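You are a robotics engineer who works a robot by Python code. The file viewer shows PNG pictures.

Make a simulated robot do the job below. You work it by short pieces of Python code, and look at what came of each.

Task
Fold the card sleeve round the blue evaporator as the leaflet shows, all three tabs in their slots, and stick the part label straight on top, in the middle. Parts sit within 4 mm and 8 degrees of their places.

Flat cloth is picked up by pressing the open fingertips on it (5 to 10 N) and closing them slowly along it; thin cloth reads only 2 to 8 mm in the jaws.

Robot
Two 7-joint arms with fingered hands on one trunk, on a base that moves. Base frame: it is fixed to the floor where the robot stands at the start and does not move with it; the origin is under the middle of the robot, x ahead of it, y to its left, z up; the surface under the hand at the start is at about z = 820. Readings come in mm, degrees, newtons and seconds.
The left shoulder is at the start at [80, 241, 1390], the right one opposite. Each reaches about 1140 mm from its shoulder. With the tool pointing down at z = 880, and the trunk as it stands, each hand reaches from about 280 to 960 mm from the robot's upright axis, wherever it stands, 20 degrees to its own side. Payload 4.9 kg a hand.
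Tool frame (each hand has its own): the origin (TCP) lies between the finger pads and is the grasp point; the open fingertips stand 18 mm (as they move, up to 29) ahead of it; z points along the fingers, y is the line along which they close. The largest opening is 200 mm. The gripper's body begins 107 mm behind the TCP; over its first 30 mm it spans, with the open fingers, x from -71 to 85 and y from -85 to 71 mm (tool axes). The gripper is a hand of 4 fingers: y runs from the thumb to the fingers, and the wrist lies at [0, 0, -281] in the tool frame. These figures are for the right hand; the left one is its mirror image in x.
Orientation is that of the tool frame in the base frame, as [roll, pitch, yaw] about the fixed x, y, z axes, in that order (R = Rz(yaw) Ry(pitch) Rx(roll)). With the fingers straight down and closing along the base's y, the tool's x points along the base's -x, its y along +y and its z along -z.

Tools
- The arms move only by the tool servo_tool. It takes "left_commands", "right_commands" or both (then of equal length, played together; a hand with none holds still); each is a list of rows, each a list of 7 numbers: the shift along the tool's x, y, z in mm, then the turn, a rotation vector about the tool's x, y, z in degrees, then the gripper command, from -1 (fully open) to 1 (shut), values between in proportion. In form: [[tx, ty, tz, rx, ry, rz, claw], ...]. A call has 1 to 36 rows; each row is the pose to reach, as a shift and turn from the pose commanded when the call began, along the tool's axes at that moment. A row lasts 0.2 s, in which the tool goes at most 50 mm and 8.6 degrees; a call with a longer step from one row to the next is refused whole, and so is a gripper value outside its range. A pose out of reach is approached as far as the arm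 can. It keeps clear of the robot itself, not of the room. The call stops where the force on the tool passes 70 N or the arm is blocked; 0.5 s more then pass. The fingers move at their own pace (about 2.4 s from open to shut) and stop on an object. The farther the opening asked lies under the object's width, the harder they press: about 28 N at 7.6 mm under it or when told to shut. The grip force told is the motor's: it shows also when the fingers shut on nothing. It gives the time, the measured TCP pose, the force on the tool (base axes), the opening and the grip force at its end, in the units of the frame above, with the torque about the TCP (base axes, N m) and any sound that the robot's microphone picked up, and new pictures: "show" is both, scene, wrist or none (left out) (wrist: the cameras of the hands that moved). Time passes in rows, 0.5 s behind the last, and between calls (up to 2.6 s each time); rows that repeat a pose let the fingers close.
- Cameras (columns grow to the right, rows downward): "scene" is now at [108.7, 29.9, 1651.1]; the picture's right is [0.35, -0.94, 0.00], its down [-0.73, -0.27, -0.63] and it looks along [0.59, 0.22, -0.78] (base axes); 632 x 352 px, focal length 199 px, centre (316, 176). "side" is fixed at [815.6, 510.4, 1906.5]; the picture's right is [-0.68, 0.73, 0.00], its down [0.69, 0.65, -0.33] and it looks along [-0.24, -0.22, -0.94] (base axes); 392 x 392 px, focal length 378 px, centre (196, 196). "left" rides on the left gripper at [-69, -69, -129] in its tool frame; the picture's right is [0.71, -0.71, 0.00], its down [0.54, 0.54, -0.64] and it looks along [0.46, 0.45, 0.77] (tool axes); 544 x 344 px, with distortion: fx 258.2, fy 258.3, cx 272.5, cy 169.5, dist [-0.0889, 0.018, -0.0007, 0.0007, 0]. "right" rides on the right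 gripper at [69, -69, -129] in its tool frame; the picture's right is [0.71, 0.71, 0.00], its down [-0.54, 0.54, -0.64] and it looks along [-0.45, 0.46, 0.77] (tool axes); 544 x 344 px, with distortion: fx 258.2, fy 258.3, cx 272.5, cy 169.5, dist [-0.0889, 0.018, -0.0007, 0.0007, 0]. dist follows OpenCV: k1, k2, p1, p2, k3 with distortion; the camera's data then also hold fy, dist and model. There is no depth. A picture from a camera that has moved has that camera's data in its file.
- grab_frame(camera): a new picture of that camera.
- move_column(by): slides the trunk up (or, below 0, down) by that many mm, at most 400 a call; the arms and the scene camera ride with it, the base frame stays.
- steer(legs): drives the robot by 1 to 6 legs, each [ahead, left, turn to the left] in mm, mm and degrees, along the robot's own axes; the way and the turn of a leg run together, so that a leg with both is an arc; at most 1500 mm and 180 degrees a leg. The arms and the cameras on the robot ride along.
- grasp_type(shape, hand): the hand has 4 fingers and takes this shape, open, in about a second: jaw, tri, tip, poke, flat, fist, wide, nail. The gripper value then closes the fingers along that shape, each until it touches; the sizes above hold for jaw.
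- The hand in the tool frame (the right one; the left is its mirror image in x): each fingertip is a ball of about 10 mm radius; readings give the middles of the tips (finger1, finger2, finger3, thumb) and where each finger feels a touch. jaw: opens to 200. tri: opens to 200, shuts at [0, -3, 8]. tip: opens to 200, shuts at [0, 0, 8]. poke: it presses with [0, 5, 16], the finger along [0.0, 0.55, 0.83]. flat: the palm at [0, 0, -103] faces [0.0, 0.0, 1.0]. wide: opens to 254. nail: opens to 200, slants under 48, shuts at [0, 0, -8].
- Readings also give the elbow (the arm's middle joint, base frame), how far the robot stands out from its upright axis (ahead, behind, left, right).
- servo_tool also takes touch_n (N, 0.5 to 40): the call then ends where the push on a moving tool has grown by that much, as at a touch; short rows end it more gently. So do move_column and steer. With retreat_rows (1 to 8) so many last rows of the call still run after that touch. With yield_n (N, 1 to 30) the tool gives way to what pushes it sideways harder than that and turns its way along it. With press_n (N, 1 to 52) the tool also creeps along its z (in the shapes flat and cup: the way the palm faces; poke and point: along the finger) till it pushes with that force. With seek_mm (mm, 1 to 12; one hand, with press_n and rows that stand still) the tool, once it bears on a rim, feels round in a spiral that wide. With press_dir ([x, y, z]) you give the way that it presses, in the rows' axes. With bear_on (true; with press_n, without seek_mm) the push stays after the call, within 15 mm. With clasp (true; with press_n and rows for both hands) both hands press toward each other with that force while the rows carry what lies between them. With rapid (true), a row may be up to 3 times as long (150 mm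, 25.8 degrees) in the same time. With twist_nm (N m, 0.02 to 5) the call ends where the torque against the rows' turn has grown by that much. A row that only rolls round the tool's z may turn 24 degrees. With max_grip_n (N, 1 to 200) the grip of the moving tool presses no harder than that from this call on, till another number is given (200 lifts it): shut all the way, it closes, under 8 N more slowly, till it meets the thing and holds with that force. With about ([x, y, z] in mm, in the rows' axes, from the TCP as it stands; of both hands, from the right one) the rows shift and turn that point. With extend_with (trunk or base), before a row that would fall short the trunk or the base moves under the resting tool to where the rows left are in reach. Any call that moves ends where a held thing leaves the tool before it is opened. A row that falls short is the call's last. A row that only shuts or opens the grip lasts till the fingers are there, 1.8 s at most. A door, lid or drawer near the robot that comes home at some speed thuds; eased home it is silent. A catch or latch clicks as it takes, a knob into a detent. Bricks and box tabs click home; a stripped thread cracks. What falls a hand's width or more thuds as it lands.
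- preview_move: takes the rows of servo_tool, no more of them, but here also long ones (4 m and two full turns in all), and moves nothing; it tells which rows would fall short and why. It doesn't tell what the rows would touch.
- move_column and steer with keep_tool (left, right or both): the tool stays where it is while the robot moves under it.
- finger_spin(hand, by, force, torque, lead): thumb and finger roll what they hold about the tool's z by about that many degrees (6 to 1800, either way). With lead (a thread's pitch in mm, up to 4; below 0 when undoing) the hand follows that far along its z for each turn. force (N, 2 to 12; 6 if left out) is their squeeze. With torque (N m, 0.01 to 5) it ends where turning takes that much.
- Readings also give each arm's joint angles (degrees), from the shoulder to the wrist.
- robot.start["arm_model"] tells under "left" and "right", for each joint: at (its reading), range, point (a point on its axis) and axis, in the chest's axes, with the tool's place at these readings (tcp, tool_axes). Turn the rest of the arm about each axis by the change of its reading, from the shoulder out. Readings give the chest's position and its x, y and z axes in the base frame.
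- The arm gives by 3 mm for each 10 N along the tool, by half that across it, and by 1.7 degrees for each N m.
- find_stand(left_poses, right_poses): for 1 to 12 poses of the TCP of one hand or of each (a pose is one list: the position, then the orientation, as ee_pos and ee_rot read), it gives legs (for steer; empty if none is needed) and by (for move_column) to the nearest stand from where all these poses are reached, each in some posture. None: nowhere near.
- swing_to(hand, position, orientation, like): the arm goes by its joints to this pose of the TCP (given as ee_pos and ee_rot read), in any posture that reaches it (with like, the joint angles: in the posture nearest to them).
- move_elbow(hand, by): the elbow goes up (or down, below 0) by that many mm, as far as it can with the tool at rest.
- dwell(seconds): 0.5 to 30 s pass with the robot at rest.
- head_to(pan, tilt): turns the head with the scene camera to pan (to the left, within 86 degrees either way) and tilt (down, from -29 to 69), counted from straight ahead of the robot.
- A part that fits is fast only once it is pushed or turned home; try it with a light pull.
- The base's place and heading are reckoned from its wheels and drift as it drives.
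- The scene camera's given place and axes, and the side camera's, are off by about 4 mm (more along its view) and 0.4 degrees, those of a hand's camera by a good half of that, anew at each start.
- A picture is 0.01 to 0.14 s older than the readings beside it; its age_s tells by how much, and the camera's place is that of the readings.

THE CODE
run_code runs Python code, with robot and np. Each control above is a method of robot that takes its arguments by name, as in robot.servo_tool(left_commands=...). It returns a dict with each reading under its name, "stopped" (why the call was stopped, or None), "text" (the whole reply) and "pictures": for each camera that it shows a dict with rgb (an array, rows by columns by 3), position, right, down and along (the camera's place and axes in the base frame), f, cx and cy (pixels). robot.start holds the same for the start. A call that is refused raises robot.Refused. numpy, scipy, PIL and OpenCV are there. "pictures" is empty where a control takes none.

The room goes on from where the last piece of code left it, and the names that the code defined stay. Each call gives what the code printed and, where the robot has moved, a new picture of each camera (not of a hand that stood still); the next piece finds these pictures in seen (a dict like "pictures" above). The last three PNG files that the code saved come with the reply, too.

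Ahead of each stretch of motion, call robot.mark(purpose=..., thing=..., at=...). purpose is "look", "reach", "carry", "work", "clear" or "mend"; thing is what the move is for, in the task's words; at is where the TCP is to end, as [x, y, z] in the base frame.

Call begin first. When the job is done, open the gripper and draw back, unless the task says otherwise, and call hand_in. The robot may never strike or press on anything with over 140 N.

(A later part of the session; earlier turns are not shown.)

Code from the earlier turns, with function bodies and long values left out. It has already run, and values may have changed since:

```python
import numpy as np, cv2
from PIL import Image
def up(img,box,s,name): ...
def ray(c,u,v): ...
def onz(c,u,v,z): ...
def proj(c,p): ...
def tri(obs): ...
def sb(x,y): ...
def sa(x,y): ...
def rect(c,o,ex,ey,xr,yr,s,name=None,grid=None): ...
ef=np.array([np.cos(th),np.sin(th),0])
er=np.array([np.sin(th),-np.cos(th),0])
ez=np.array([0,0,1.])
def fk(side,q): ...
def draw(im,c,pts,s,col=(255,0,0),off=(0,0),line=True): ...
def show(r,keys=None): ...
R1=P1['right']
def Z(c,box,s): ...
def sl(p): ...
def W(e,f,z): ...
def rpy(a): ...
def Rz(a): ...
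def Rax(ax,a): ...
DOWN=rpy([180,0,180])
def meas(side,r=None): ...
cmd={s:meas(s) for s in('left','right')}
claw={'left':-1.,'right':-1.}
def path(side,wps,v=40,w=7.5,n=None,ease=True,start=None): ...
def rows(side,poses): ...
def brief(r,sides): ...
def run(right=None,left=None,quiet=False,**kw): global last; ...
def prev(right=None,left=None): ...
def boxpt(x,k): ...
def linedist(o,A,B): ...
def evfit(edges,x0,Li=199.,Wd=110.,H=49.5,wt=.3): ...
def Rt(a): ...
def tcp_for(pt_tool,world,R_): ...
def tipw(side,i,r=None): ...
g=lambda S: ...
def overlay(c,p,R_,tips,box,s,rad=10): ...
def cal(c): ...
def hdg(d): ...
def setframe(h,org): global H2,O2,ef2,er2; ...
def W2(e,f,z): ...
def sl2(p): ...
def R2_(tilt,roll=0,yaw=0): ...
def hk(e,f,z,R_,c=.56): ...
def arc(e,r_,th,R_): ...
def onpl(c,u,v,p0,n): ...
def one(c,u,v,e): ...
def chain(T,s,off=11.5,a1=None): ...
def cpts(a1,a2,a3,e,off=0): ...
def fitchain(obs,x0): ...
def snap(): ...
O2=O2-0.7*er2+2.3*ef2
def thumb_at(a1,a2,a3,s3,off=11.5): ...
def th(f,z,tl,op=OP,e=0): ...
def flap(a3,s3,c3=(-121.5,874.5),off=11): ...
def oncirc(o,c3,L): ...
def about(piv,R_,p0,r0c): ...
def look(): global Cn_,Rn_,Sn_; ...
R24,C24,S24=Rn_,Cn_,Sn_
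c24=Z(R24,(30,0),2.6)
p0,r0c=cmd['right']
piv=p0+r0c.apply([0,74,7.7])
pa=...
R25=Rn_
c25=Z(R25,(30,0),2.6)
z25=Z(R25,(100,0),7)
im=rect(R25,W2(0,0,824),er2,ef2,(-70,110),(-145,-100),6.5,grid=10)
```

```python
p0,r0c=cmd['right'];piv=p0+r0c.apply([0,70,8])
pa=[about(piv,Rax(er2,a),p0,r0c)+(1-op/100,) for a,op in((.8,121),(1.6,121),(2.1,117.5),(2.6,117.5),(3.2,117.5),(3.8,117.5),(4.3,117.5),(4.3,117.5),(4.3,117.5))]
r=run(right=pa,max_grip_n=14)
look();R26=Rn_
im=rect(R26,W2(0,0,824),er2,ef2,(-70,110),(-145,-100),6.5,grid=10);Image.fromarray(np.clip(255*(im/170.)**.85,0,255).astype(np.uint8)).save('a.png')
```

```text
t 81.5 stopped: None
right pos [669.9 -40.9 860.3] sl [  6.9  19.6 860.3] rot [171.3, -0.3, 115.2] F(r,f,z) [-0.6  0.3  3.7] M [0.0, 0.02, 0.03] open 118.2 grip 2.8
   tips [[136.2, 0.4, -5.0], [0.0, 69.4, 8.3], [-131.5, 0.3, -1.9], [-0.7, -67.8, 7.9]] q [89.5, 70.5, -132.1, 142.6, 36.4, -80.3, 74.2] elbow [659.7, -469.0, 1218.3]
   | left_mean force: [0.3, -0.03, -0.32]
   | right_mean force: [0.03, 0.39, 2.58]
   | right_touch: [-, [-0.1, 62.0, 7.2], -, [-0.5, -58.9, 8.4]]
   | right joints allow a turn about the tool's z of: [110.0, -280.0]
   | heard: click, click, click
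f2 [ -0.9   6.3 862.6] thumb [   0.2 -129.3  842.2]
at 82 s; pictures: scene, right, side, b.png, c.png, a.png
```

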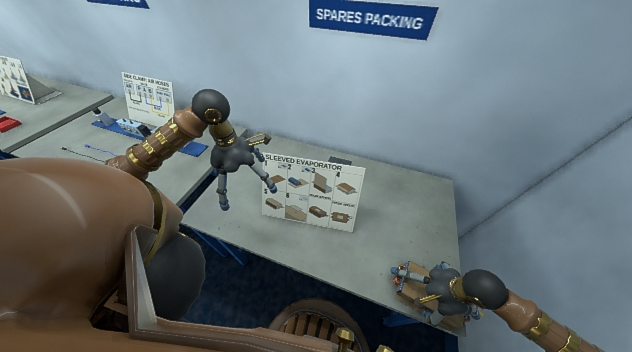

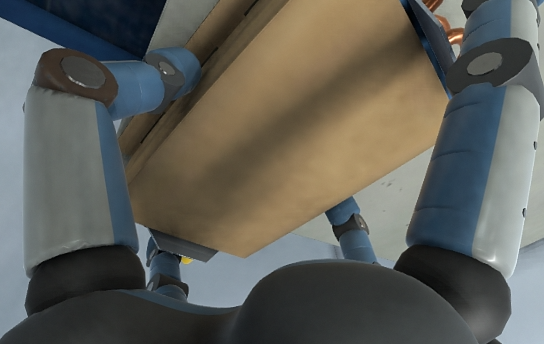

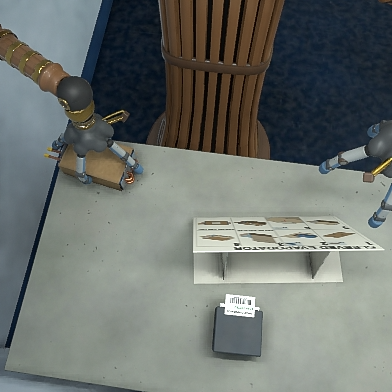

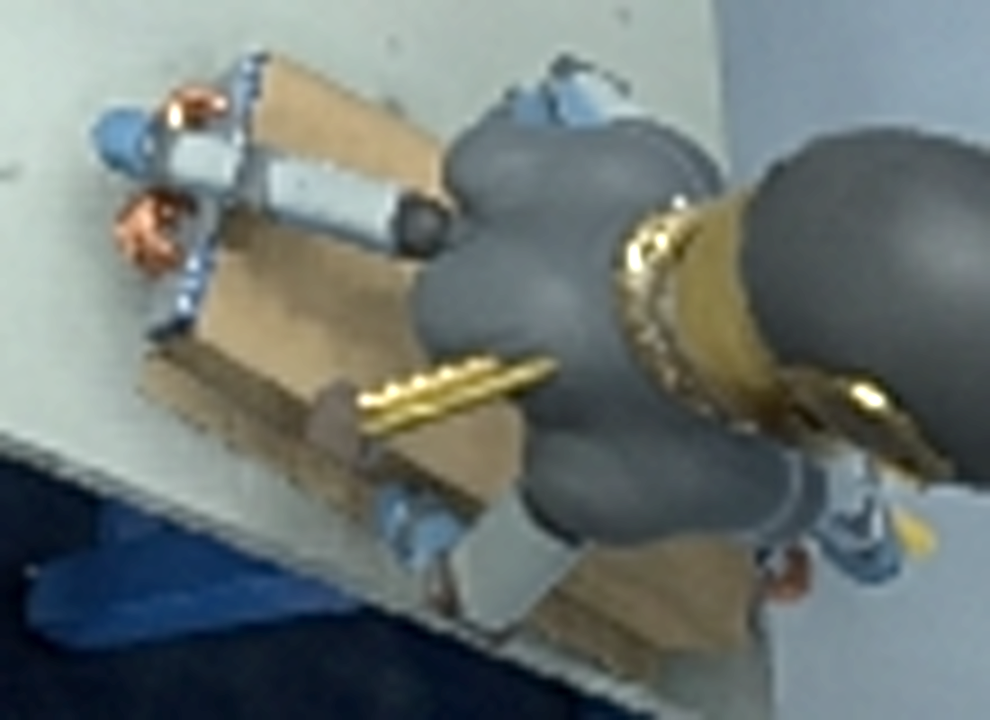

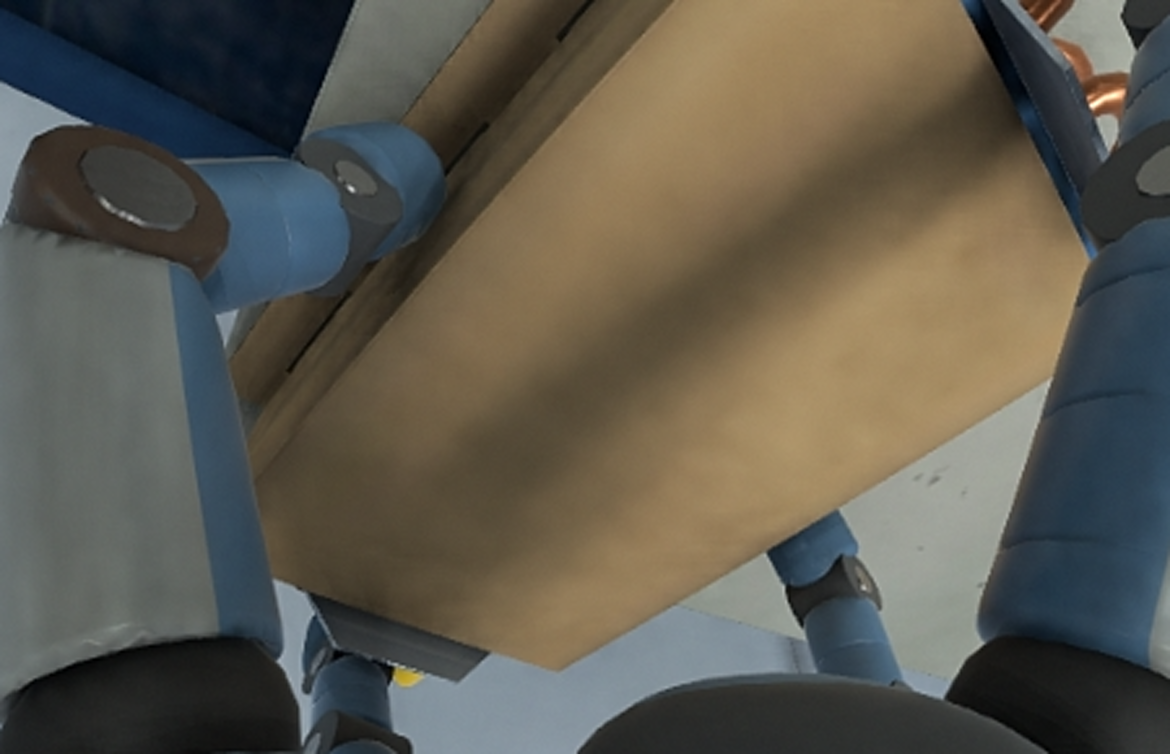

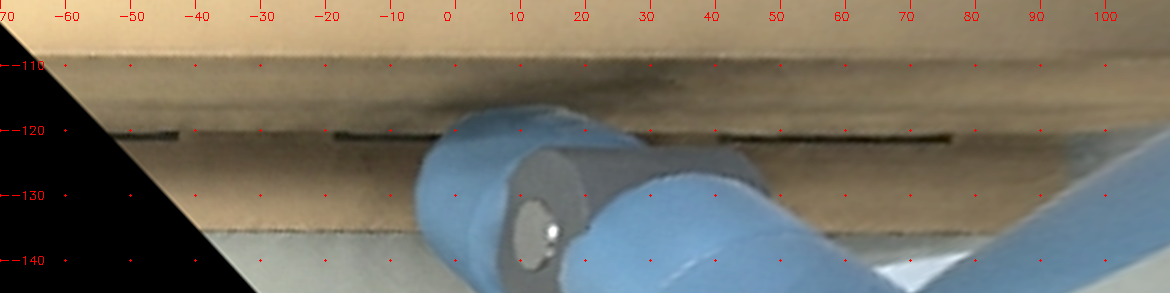

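```python
pc0=W2(-1,-61,0);pc1=W(-10,92,0);dH=38-H2
print(sl(pc0),np.linalg.norm(pc1-pc0))
p0,r0c=cmd['right']
def mv(k):
    R_=Rz(dH*k);return (pc0+(pc1-pc0)*k+R_.apply(p0-pc0)+0.6*ez,R_*r0c,1-113.5/100)
pa=[mv(0),mv(0)]+[mv(k) for k in(.04,.13,.26,.41,.57,.73,.87,.96,1)]
robot.mark(purpose='carry',thing='card sleeve',at=[float(x) for x in pa[-1][0]])
r=run(right=pa,max_grip_n=10)
O2=pc1+Rz(dH).apply(O2-pc0);setframe(38,O2)
look()
```

```text
[ 7.4 22.1  0. ] 72.08500862383553
t 84.1 stopped: None
right pos [708.3  21.2 863. ] sl [-11.1  90.3 863. ] rot [171.2, -0.1, 127.7] F(r,f,z) [ 0.6 -2.8  1.5] M [-0.18, 0.09, 0.01] open 116.2 grip 9.8
   tips [[121.9, 0.2, 2.7], [0.3, 68.9, 8.2], [-123.7, -1.4, 2.2], [-0.7, -67.8, 7.9]] q [78.8, 70.4, -124.8, 136.2, 43.4, -78.4, 64.2] elbow [715.3, -412.1, 1220.2]
   | right_touch: [[102.6, -1.3, -26.8], [-0.3, 60.9, 8.1], [-101.3, -1.2, -28.3], [-1.0, -61.2, 9.2]]
   | right joints allow a turn about the tool's z of: [140.0, -270.0]
f2 [ -1.8   6.6 865.4] thumb [  -1.5 -128.6  844.8]
at 84 s; pictures: scene, right, side, b.png, a.png, c.png
```

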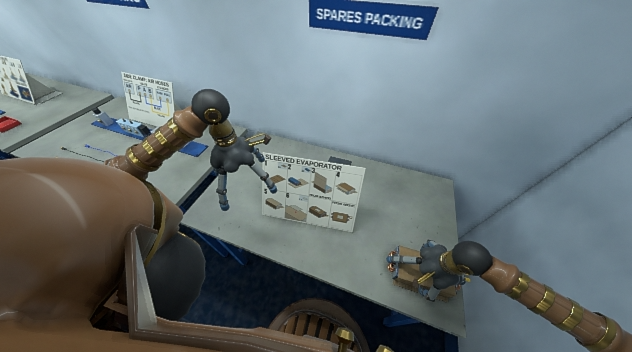

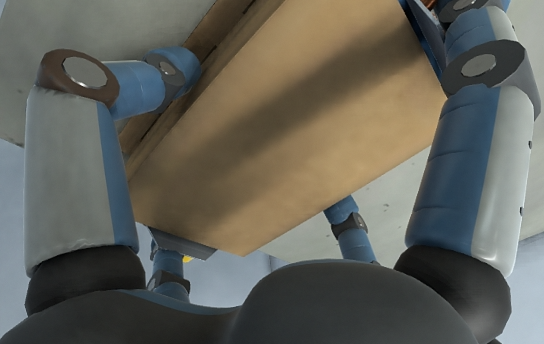

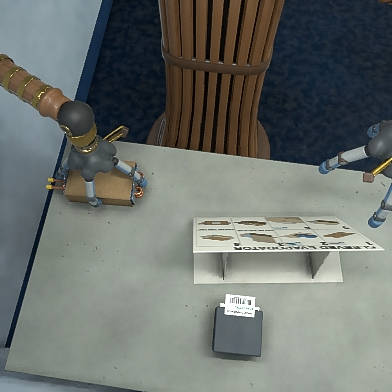

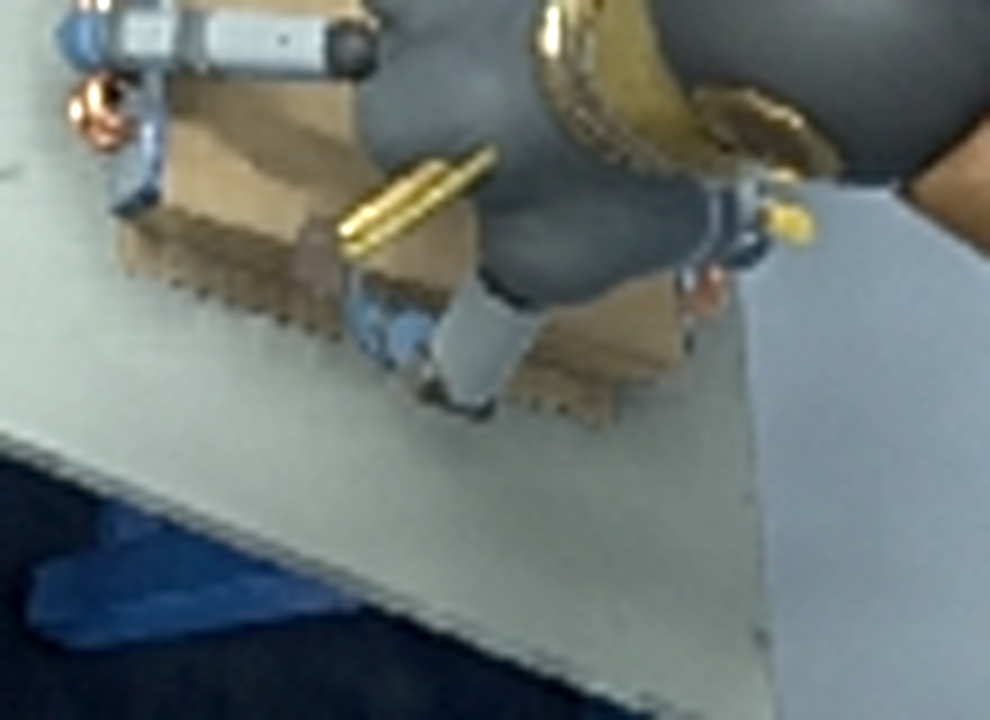

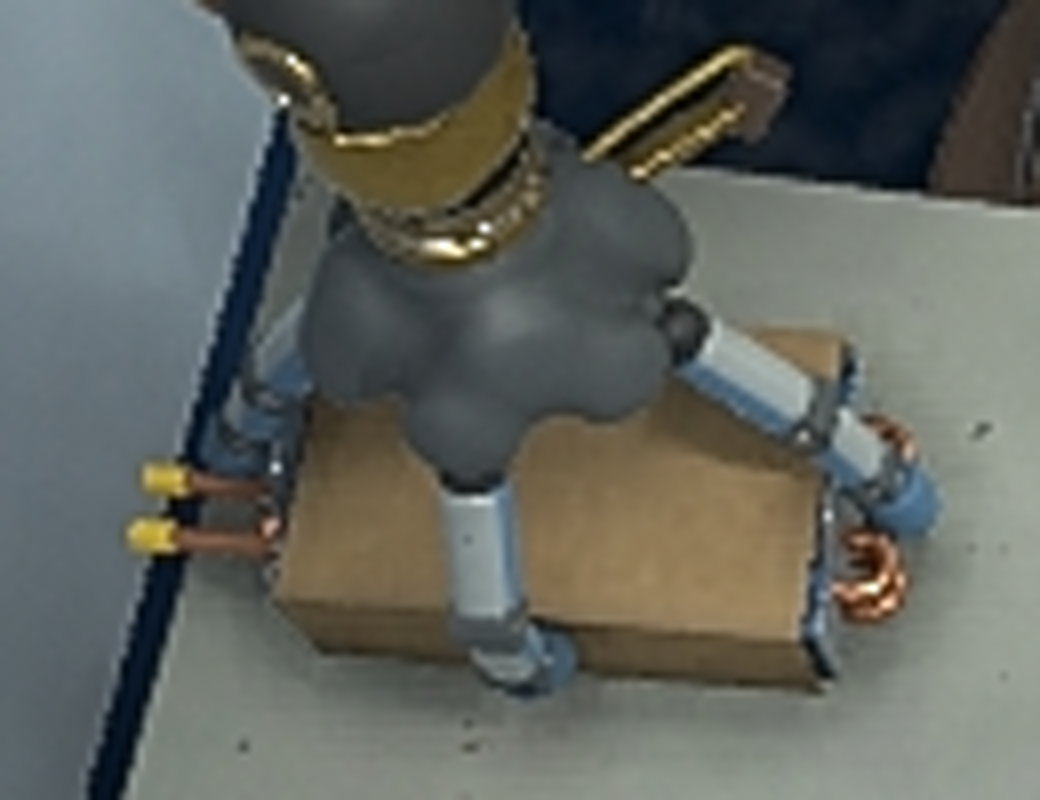

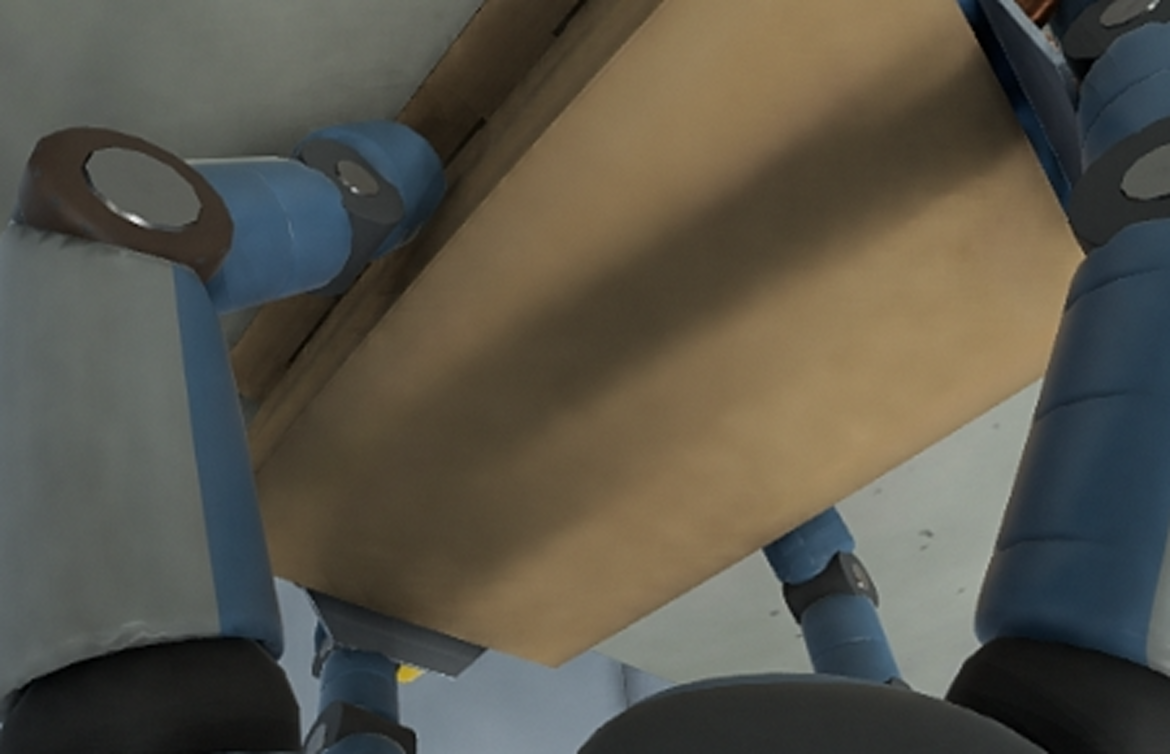

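```python
p0,r0c=cmd['right']
pt=W2(-25,-50,965)
robot.mark(purpose='clear',thing='card sleeve',at=[float(x) for x in pt])
pa=[(p0,r0c,-.5),(p0+1*ez,r0c,-.5),(p0+4*ez,r0c,-.5)]
cmd_keep=cmd['right'];claw['right']=-.5
pa+=path('right',[(p0+45*ez,R2_(4),-.5),(pt,R2_(-2),-.3)],v=30,start=pa[-1][:2])
r=run(right=pa,max_grip_n=10)
R27,C27,S27=snap()
rect(R27,W2(0,0,877.5),er2,ef2,(-140,170),(-160,30),3.6,'a.png',grid=20)
im=rect(R27,W2(0,0,823),er2,ef2,(-120,120),(-150,-100),5,grid=10);Image.fromarray(im).save('b.png')
up(C27['rgb'],(380,235,480,315),9,'c.png')
```

```text
t 87.2 stopped: None
right pos [704.4  48.7 964.9] sl [-33.5 106.6 964.9] rot [-178.2, 0.0, 128.0] F(r,f,z) [0.6 0.  0.2] M [0.01, 0.03, -0.04] open 131.7 grip 3.1
   tips [[145.7, -0.4, -13.1], [0.0, 74.9, 7.6], [-146.4, 0.7, -13.2], [0.0, -76.4, 8.2]] q [68.7, 75.8, -106.6, 136.6, 69.9, -89.8, 66.5] elbow [773.7, -357.9, 1268.2]
   | right joints allow a turn about the tool's z of: [110.0, -250.0]
at 87 s; pictures: scene, right, side, a.png, b.png, c.png
```

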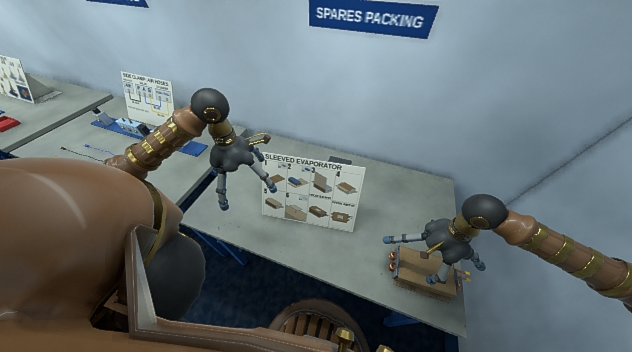

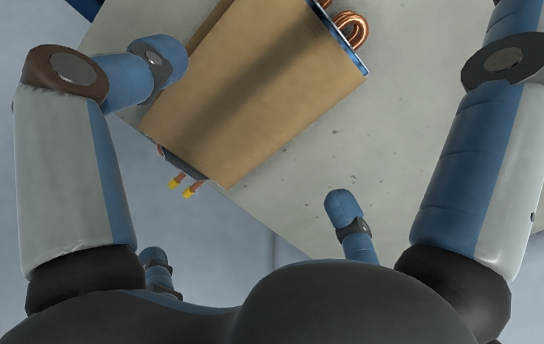

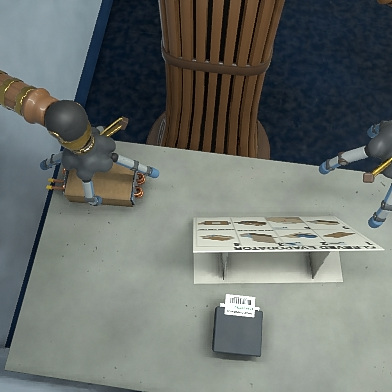

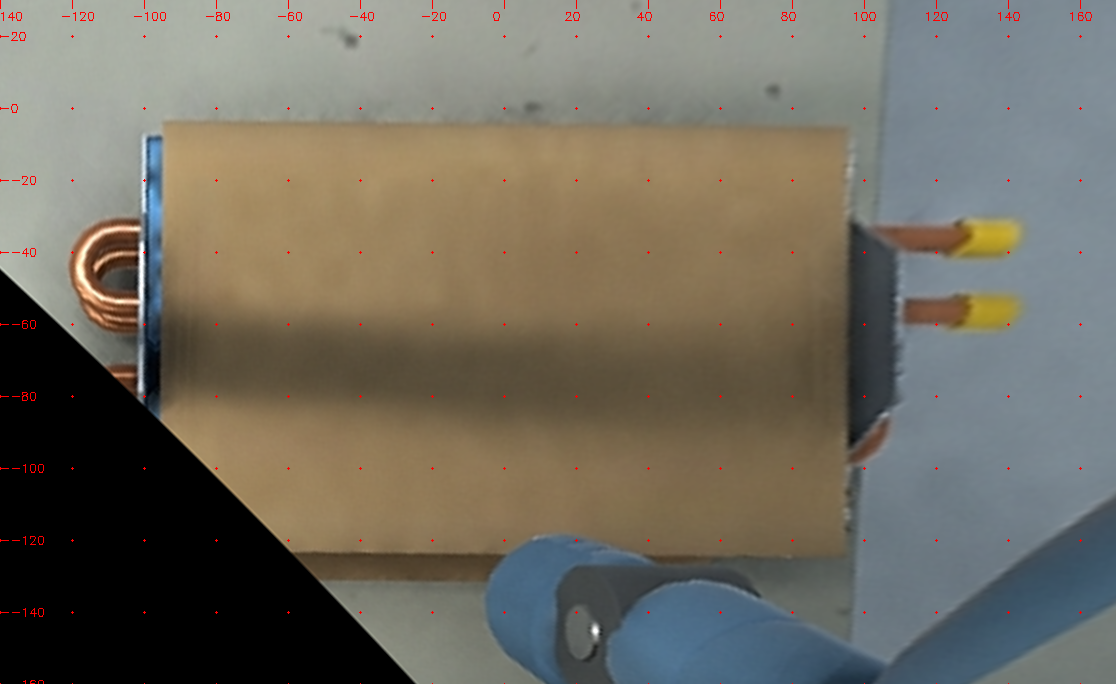

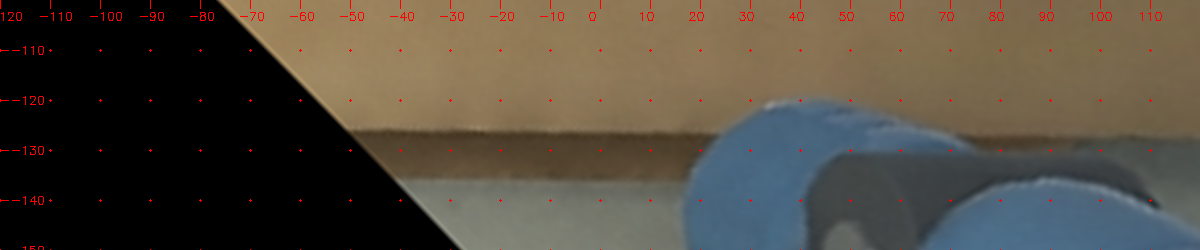

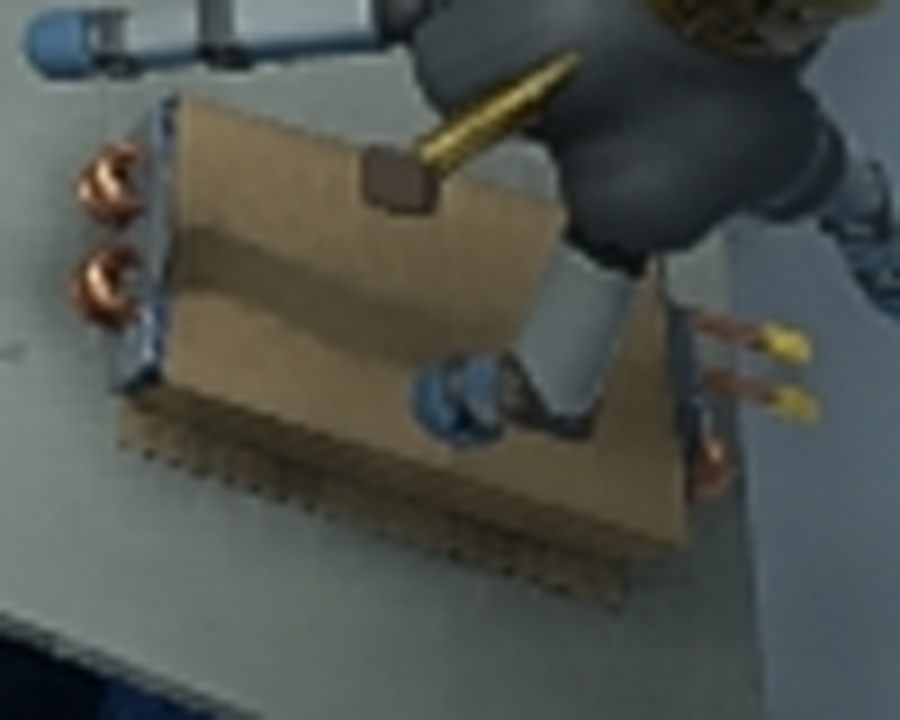

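```python
O2=O2-64.2*ef2;setframe(37.5,O2)   # frame 2 now: centre of the sleeve's top
RL=Rz(37-90)*DOWN
pt=W(-392,488,945)
robot.mark(purpose='reach',thing='part label',at=[float(x) for x in W(-397,459,888)])
pa=path('right',[(W(-70,320,975),RL,.2),(W(-135,450,972),RL,.53),(W(-260,498,960),RL,.53),(pt,RL,.53)],v=42)
print(len(pa));prev(right=pa)
r=run(right=pa+[pa[-1]],max_grip_n=10)
R28,C28,S28=snap()
up(R28['rgb'],(140,20,420,260),4,'a.png')
rect(R28,W(0,0,885),er,ef,(-480,-310),(400,540),6,'b.png',grid=10)
```

```text
17
every row is in reach
right fingertips at the last pose, as now bent (base frame): [[642.0, 688.0, 961.0], [790.0, 617.0, 939.0], [818.0, 455.0, 960.0], [669.0, 526.0, 939.0]]
t 91.9 stopped: None
right pos [731.4 573.2 948. ] sl [-392.1  490.4  948. ] rot [-179.9, 0.0, 127.0] F(r,f,z) [ 0.1 -0.4  0.3] M [-0.02, -0.02, -0.02] open 47.8 grip 0.0
   tips [[145.7, -0.4, -13.1], [-0.2, 32.4, -8.0], [-142.6, -0.2, -9.9], [0.6, -32.3, -7.4]] q [-4.4, 76.9, -88.9, 53.7, 78.8, -82.9, 56.0] elbow [710.3, 157.1, 1287.2]
   | right joints allow a turn about the tool's z of: [120.0, -220.0]
at 92 s; pictures: scene, right, side, a.png, b.png
```

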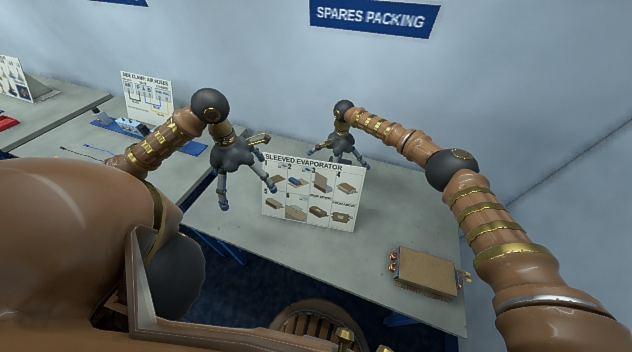

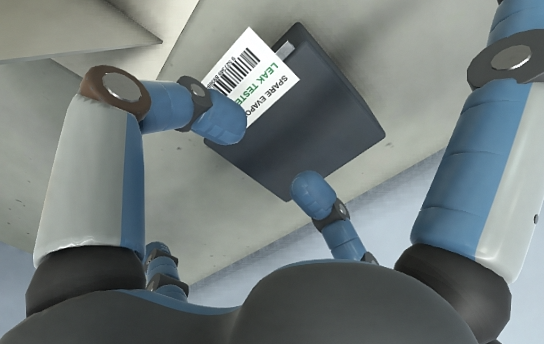

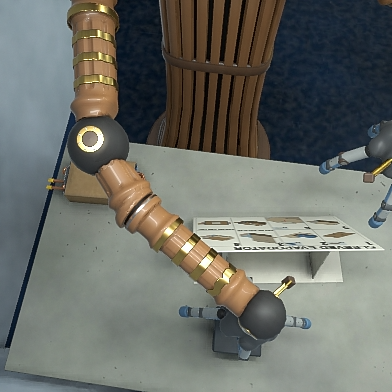

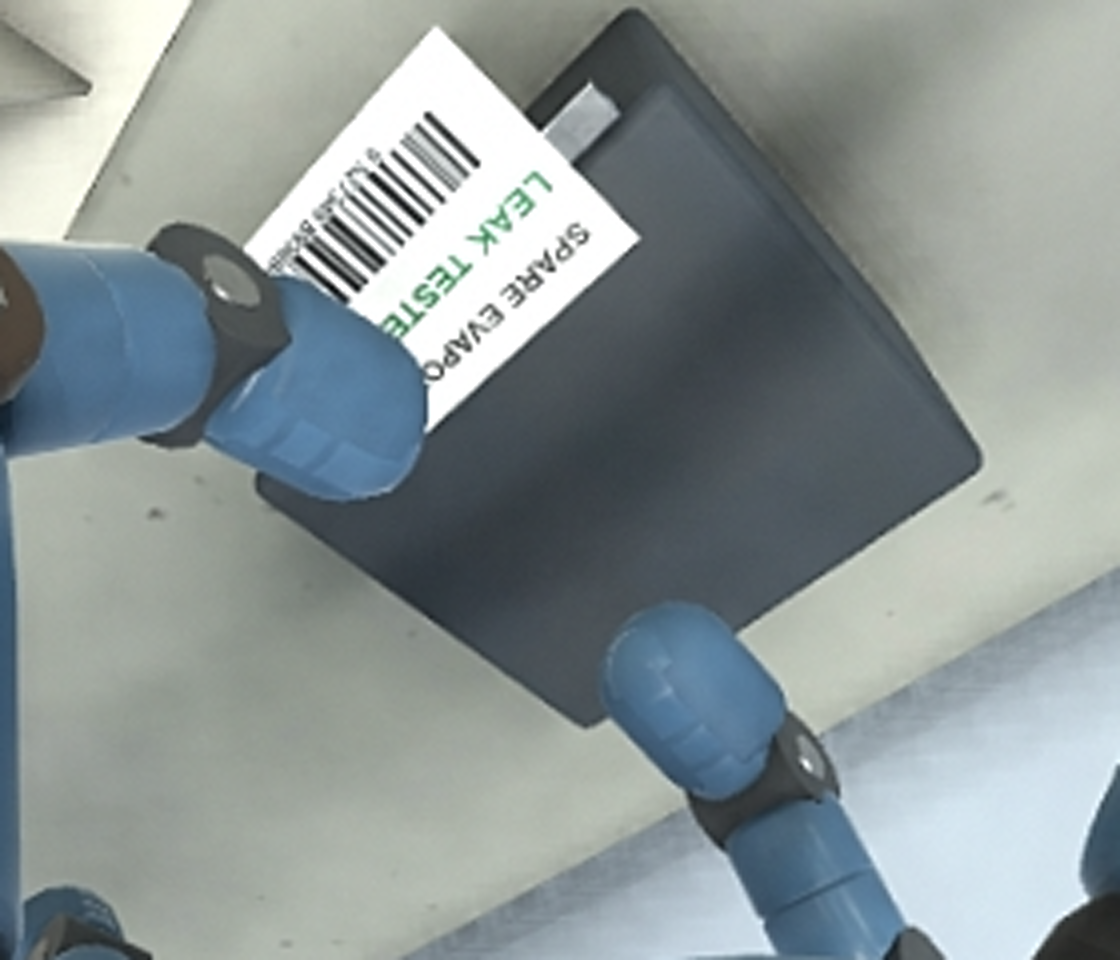

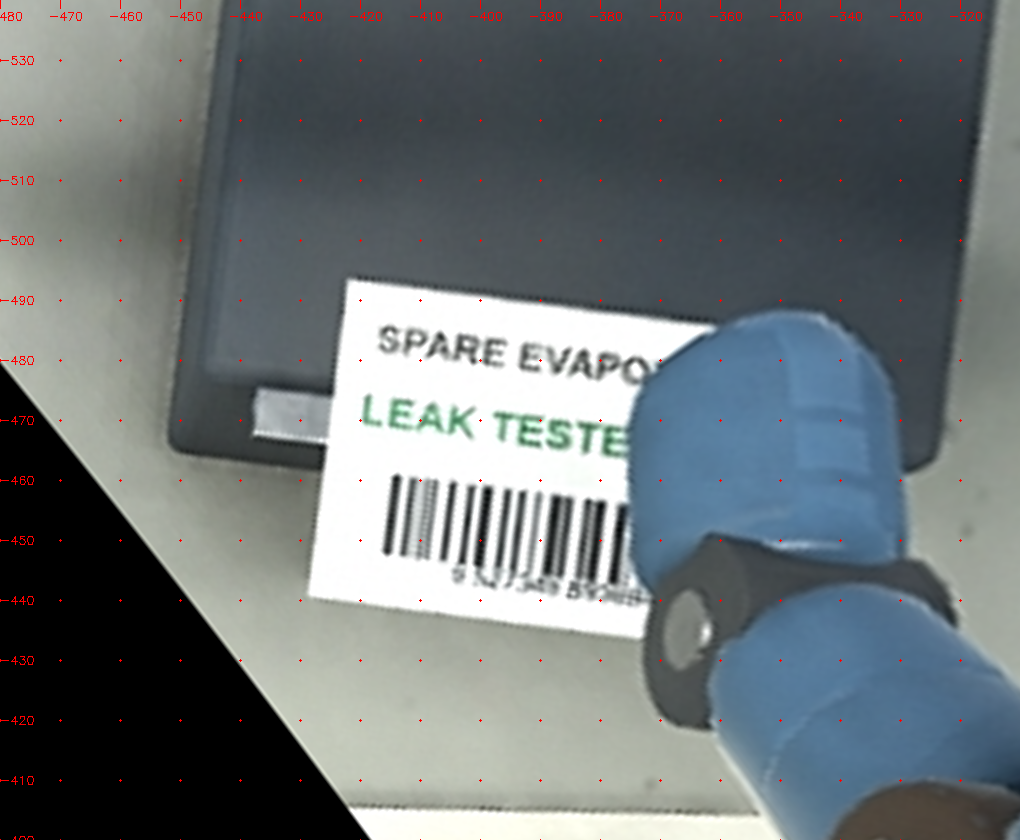

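```python
z28=Z(R28,(140,20),4);R1c=cal(R1);ra=Z(R1c,(260,100),9)
for n,o in dict(FL=[z28(436,26),ra(966,482)],BL=[z28(641,238),ra(762,634)],dFL=[z28(668,82),ra(882,620)],dBL=[z28(985,462),ra(493,892)],dBR=[z28(588,730),ra(128,625)],dFR=[z28(255,485),ra(510,298)],bar=[z28(590,84),ra(895,578)]).items():
    p,e=tri(o);print(n,sl(p),e)
for z in(880,885,890,895):
    A_,B_=onz(*z28(436,26),z),onz(*z28(641,238),z);C_,D_,E_,F_=[onz(*ra(*uv),z) for uv in((727,250),(966,482),(517,421),(762,634))]
    print(z,'near: width',round(np.linalg.norm(A_-B_),1),sl(A_),sl(B_),'| far: width',round(np.linalg.norm(D_-F_),1),round(np.linalg.norm(C_-E_),1),'len',round(np.linalg.norm(C_-D_),1),round(np.linalg.norm(E_-F_),1),sl(D_),sl(F_))
print('bottom FL',sl(onz(*z28(635,6),820)))
up(R28['rgb'],(240,15,330,95),12,'a.png')
```

```text
FL [-430.8  440.7  896.5] [0.3, 0.3]
BL [-424.8  490.6  897.6] [0.8, 0.8]
dFL [-447.2  476.8  892. ] [0.0, 0.0]
dBL [-433.9  583.4  892.5] [0.7, 0.7]
dBR [-318.8  566.4  895.6] [0.1, 0.1]
dFR [-331.5  462.1  893.7] [1.0, 1.0]
bar [-439.   466.4  894.5] [0.2, 0.2]
880 near: width 54.5 [-427.7  441.2  880. ] [-421.   495.2  880. ] | far: width 53.6 53.1 len 79.6 80.8 [-443.8  446.4  880. ] [-438.7  499.7  880. ]
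885 near: width 53.1 [-428.6  440.9  885. ] [-422.1  493.7  885. ] | far: width 52.9 52.4 len 78.5 79.7 [-439.9  444.7  885. ] [-434.8  497.4  885. ]
890 near: width 51.8 [-429.6  440.7  890. ] [-423.3  492.1  890. ] | far: width 52.2 51.7 len 77.5 78.6 [-435.9  443.1  890. ] [-430.9  495.   890. ]
895 near: width 50.4 [-430.6  440.5  895. ] [-424.4  490.5  895. ] | far: width 51.5 51.0 len 76.4 77.6 [-431.9  441.4  895. ] [-427.   492.7  895. ]
bottom FL [-447.2  476.9  820. ]
at 92 s; pictures: a.png
```

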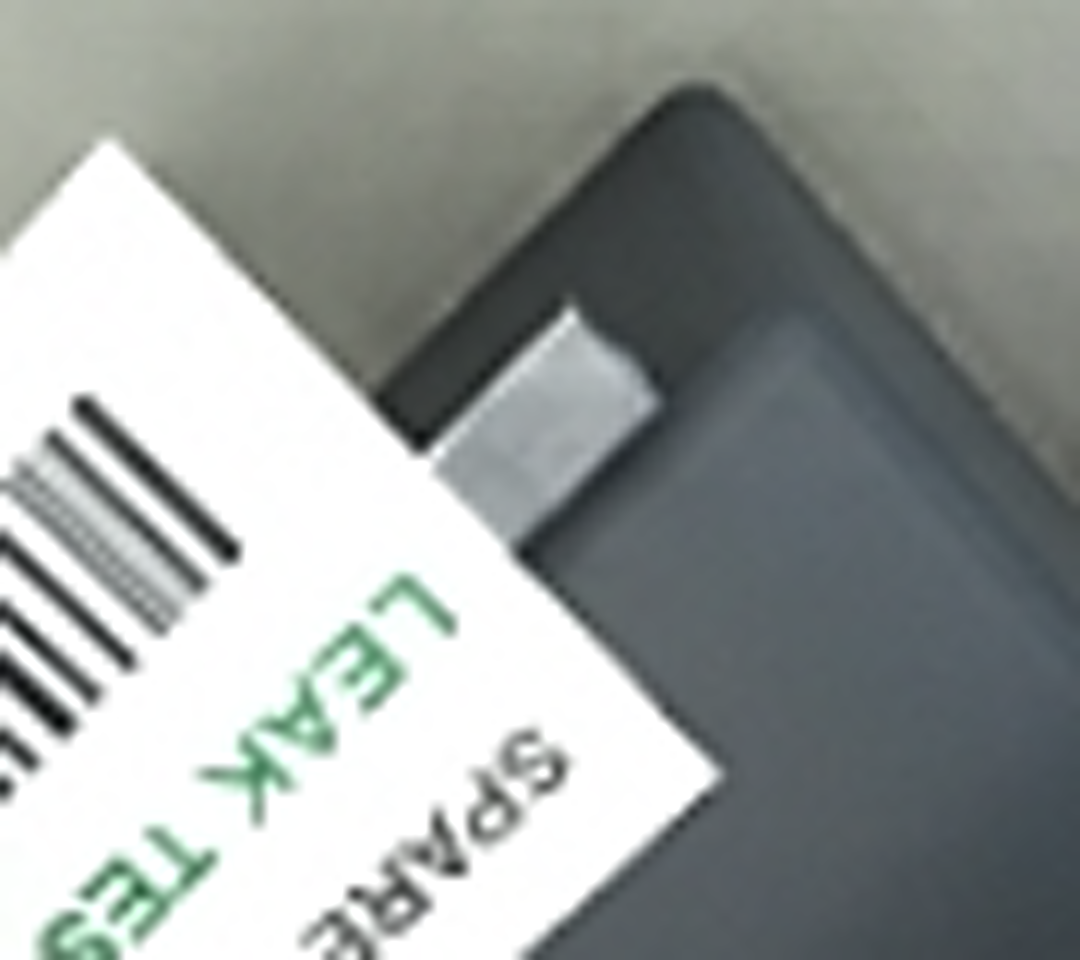

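```python
ap=onz(R28,162.5,43.5,822);print('gusset apex',sl(ap),sl(onpl(R28,140,26,ap,er)),sl(onpl(R28,108,1,ap,er)))
H3=37.0;ef3=Rz(H3).apply([1,0,0]);er3=np.cross(ef3,ez);O3=W(-390.5,460.9,0)
def W3(e,f,z): return O3+e*er3+f*ef3+z*ez
def sl3(p): d=np.array(p)-O3;return np.array([d@er3,d@ef3,p[2]])
def R3_(tilt): return Rax(er3,tilt)*Rz(H3-90)*DOWN
pt=W3(0,5,906)
robot.mark(purpose='reach',thing='part label',at=[float(x) for x in W3(0,0,897)])
pa=path('right',[(W3(0,12,922),R3_(-2),.53),(pt,R3_(-3),.53)],v=14)
r=run(right=pa+[pa[-1]])
R29=cal(robot.grab_frame(camera='right')['pictures']['right'])
up(R29['rgb'],(170,40,370,240),5,'a.png')
rect(R29,W3(0,0,896),er3,ef3,(-65,65),(-45,50),8,'b.png',grid=5)
print(sl3(tipw('right',1)),sl3(tipw('right',3)))
```

```text
gusset apex [-354.6  386.6  822. ] [-354.6  361.6  817.5] [-354.6  326.8  811. ]
t 93.4 stopped: None
right pos [715.8 554.2 908. ] sl [-389.3  466.   908. ] rot [-177.2, 0.0, 127.0] F(r,f,z) [ 0.  -0.1  0.3] M [0.0, 0.0, 0.02] open 47.8 grip 0.1
   tips [[145.7, -0.4, -13.1], [-0.2, 32.4, -8.0], [-142.6, -0.2, -9.9], [0.6, -32.3, -7.4]] q [-3.8, 73.6, -88.9, 54.3, 78.2, -82.7, 56.0] elbow [706.6, 149.7, 1263.8]
   | right joints allow a turn about the tool's z of: [120.0, -220.0]
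[  0.8  37.9 914.4] [  0.  -26.7 917. ]
at 93 s; pictures: scene, right, side, a.png, b.png
```

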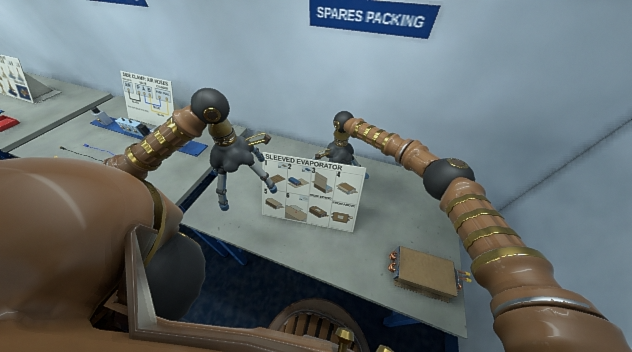

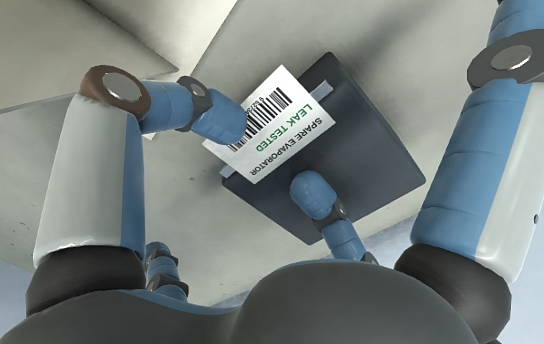

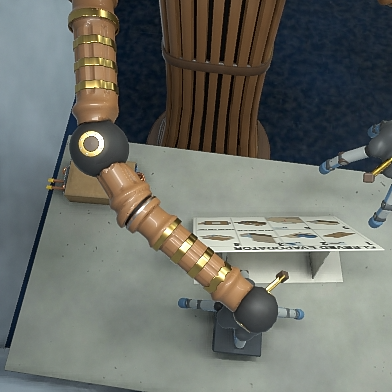

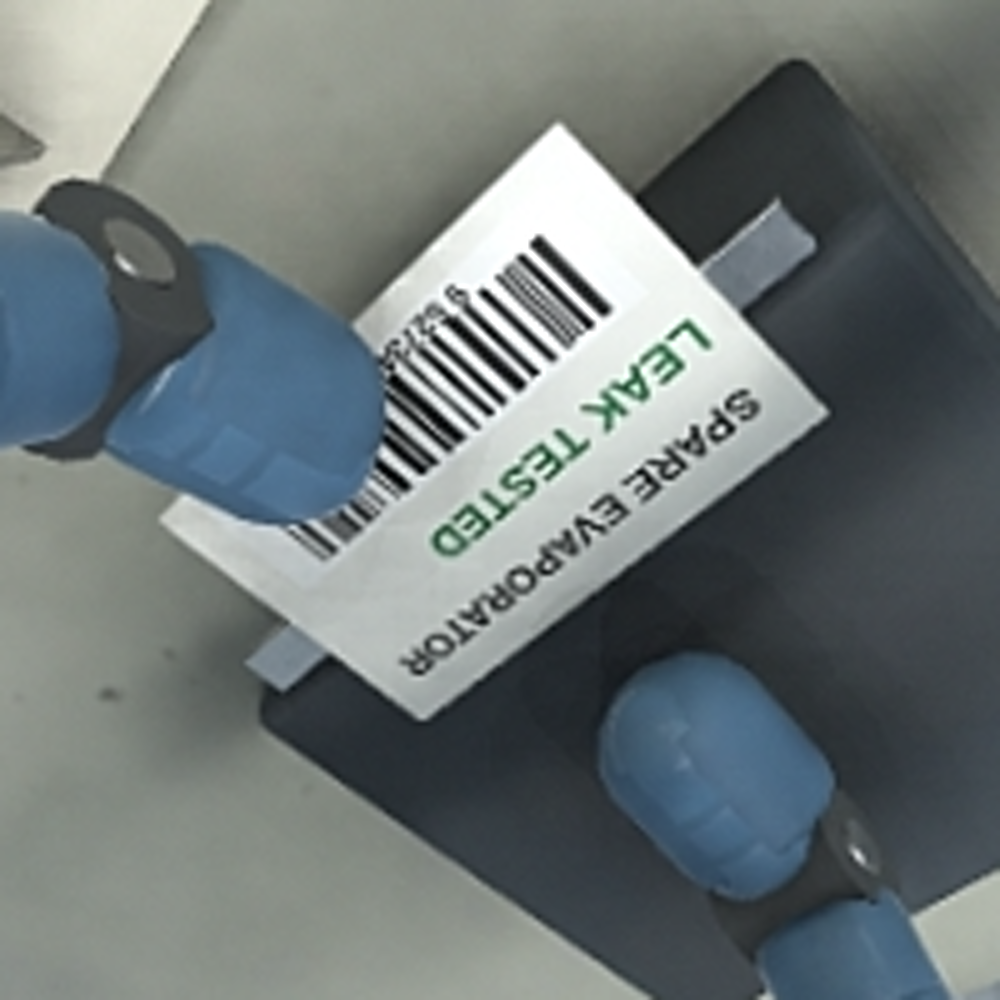

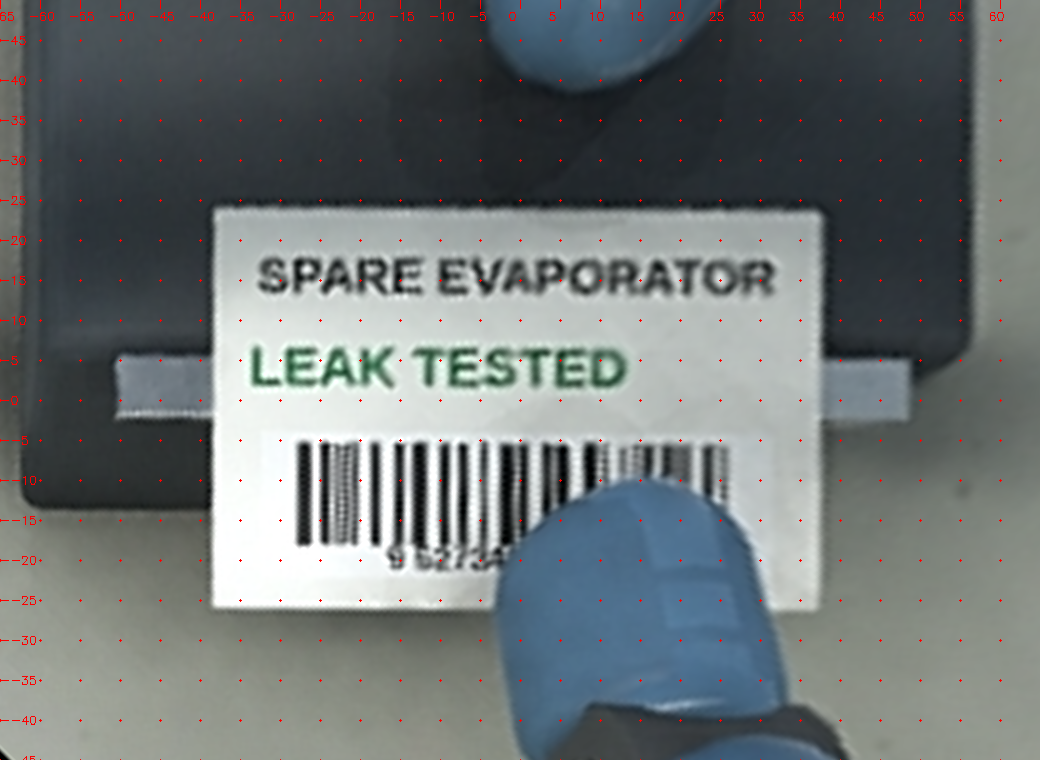

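```python
p0,r0c=cmd['right'];print(sl3(p0),sl3(meas('right')[0]))
pa=[(W3(-.5,f,z),R3_(-3),.53) for f,z in((3,903),(2,901),(1.7,899.5),(1.7,898),(1.7,896.5),(1.7,895),(1.7,893.5),(1.7,892))]
r=run(right=pa,touch_n=2)
R30=cal(robot.grab_frame(camera='right')['pictures']['right'])
up(R30['rgb'],(170,40,370,240),5,'a.png')
rect(R30,W3(0,0,896),er3,ef3,(-65,65),(-45,50),8,'b.png',grid=5)
print(sl3(meas('right')[0]),sl3(tipw('right',1)),sl3(tipw('right',3)))
```

```text
[  0.   5. 906.] [  0.6   5.2 908. ]
t 95.5 stopped: stopped in row 8 (right hand): the force on the tool changed by as much as was asked; the commanded pose now lies on the row's line, as far along as the tool got
right pos [712.8 552.  898.3] sl [-389.8  462.3  898.3] rot [-177.3, 0.0, 127.0] F(r,f,z) [0.5 0.9 1.2] M [0.05, -0.04, 0.0] open 47.8 grip 0.1
   tips [[145.7, -0.4, -13.1], [-0.2, 32.4, -8.0], [-142.6, -0.2, -9.9], [0.6, -32.3, -7.4]] q [-3.7, 72.8, -89.0, 54.6, 77.5, -82.1, 56.4] elbow [708.3, 150.9, 1256.7]
   | right_touch: [-, [-0.1, 34.1, 0.1], -, -]
   | right joints allow a turn about the tool's z of: [120.0, -220.0]
   | stopped in row 8 (right hand): the force on the tool changed by as much as was asked; the commanded pose now lies on the row's line, as far along as the tool got
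[  0.6   1.5 898.3] [  0.8  34.2 904.8] [ -0.  -30.4 907.2]
at 96 s; pictures: scene, right, side, a.png, b.png
```

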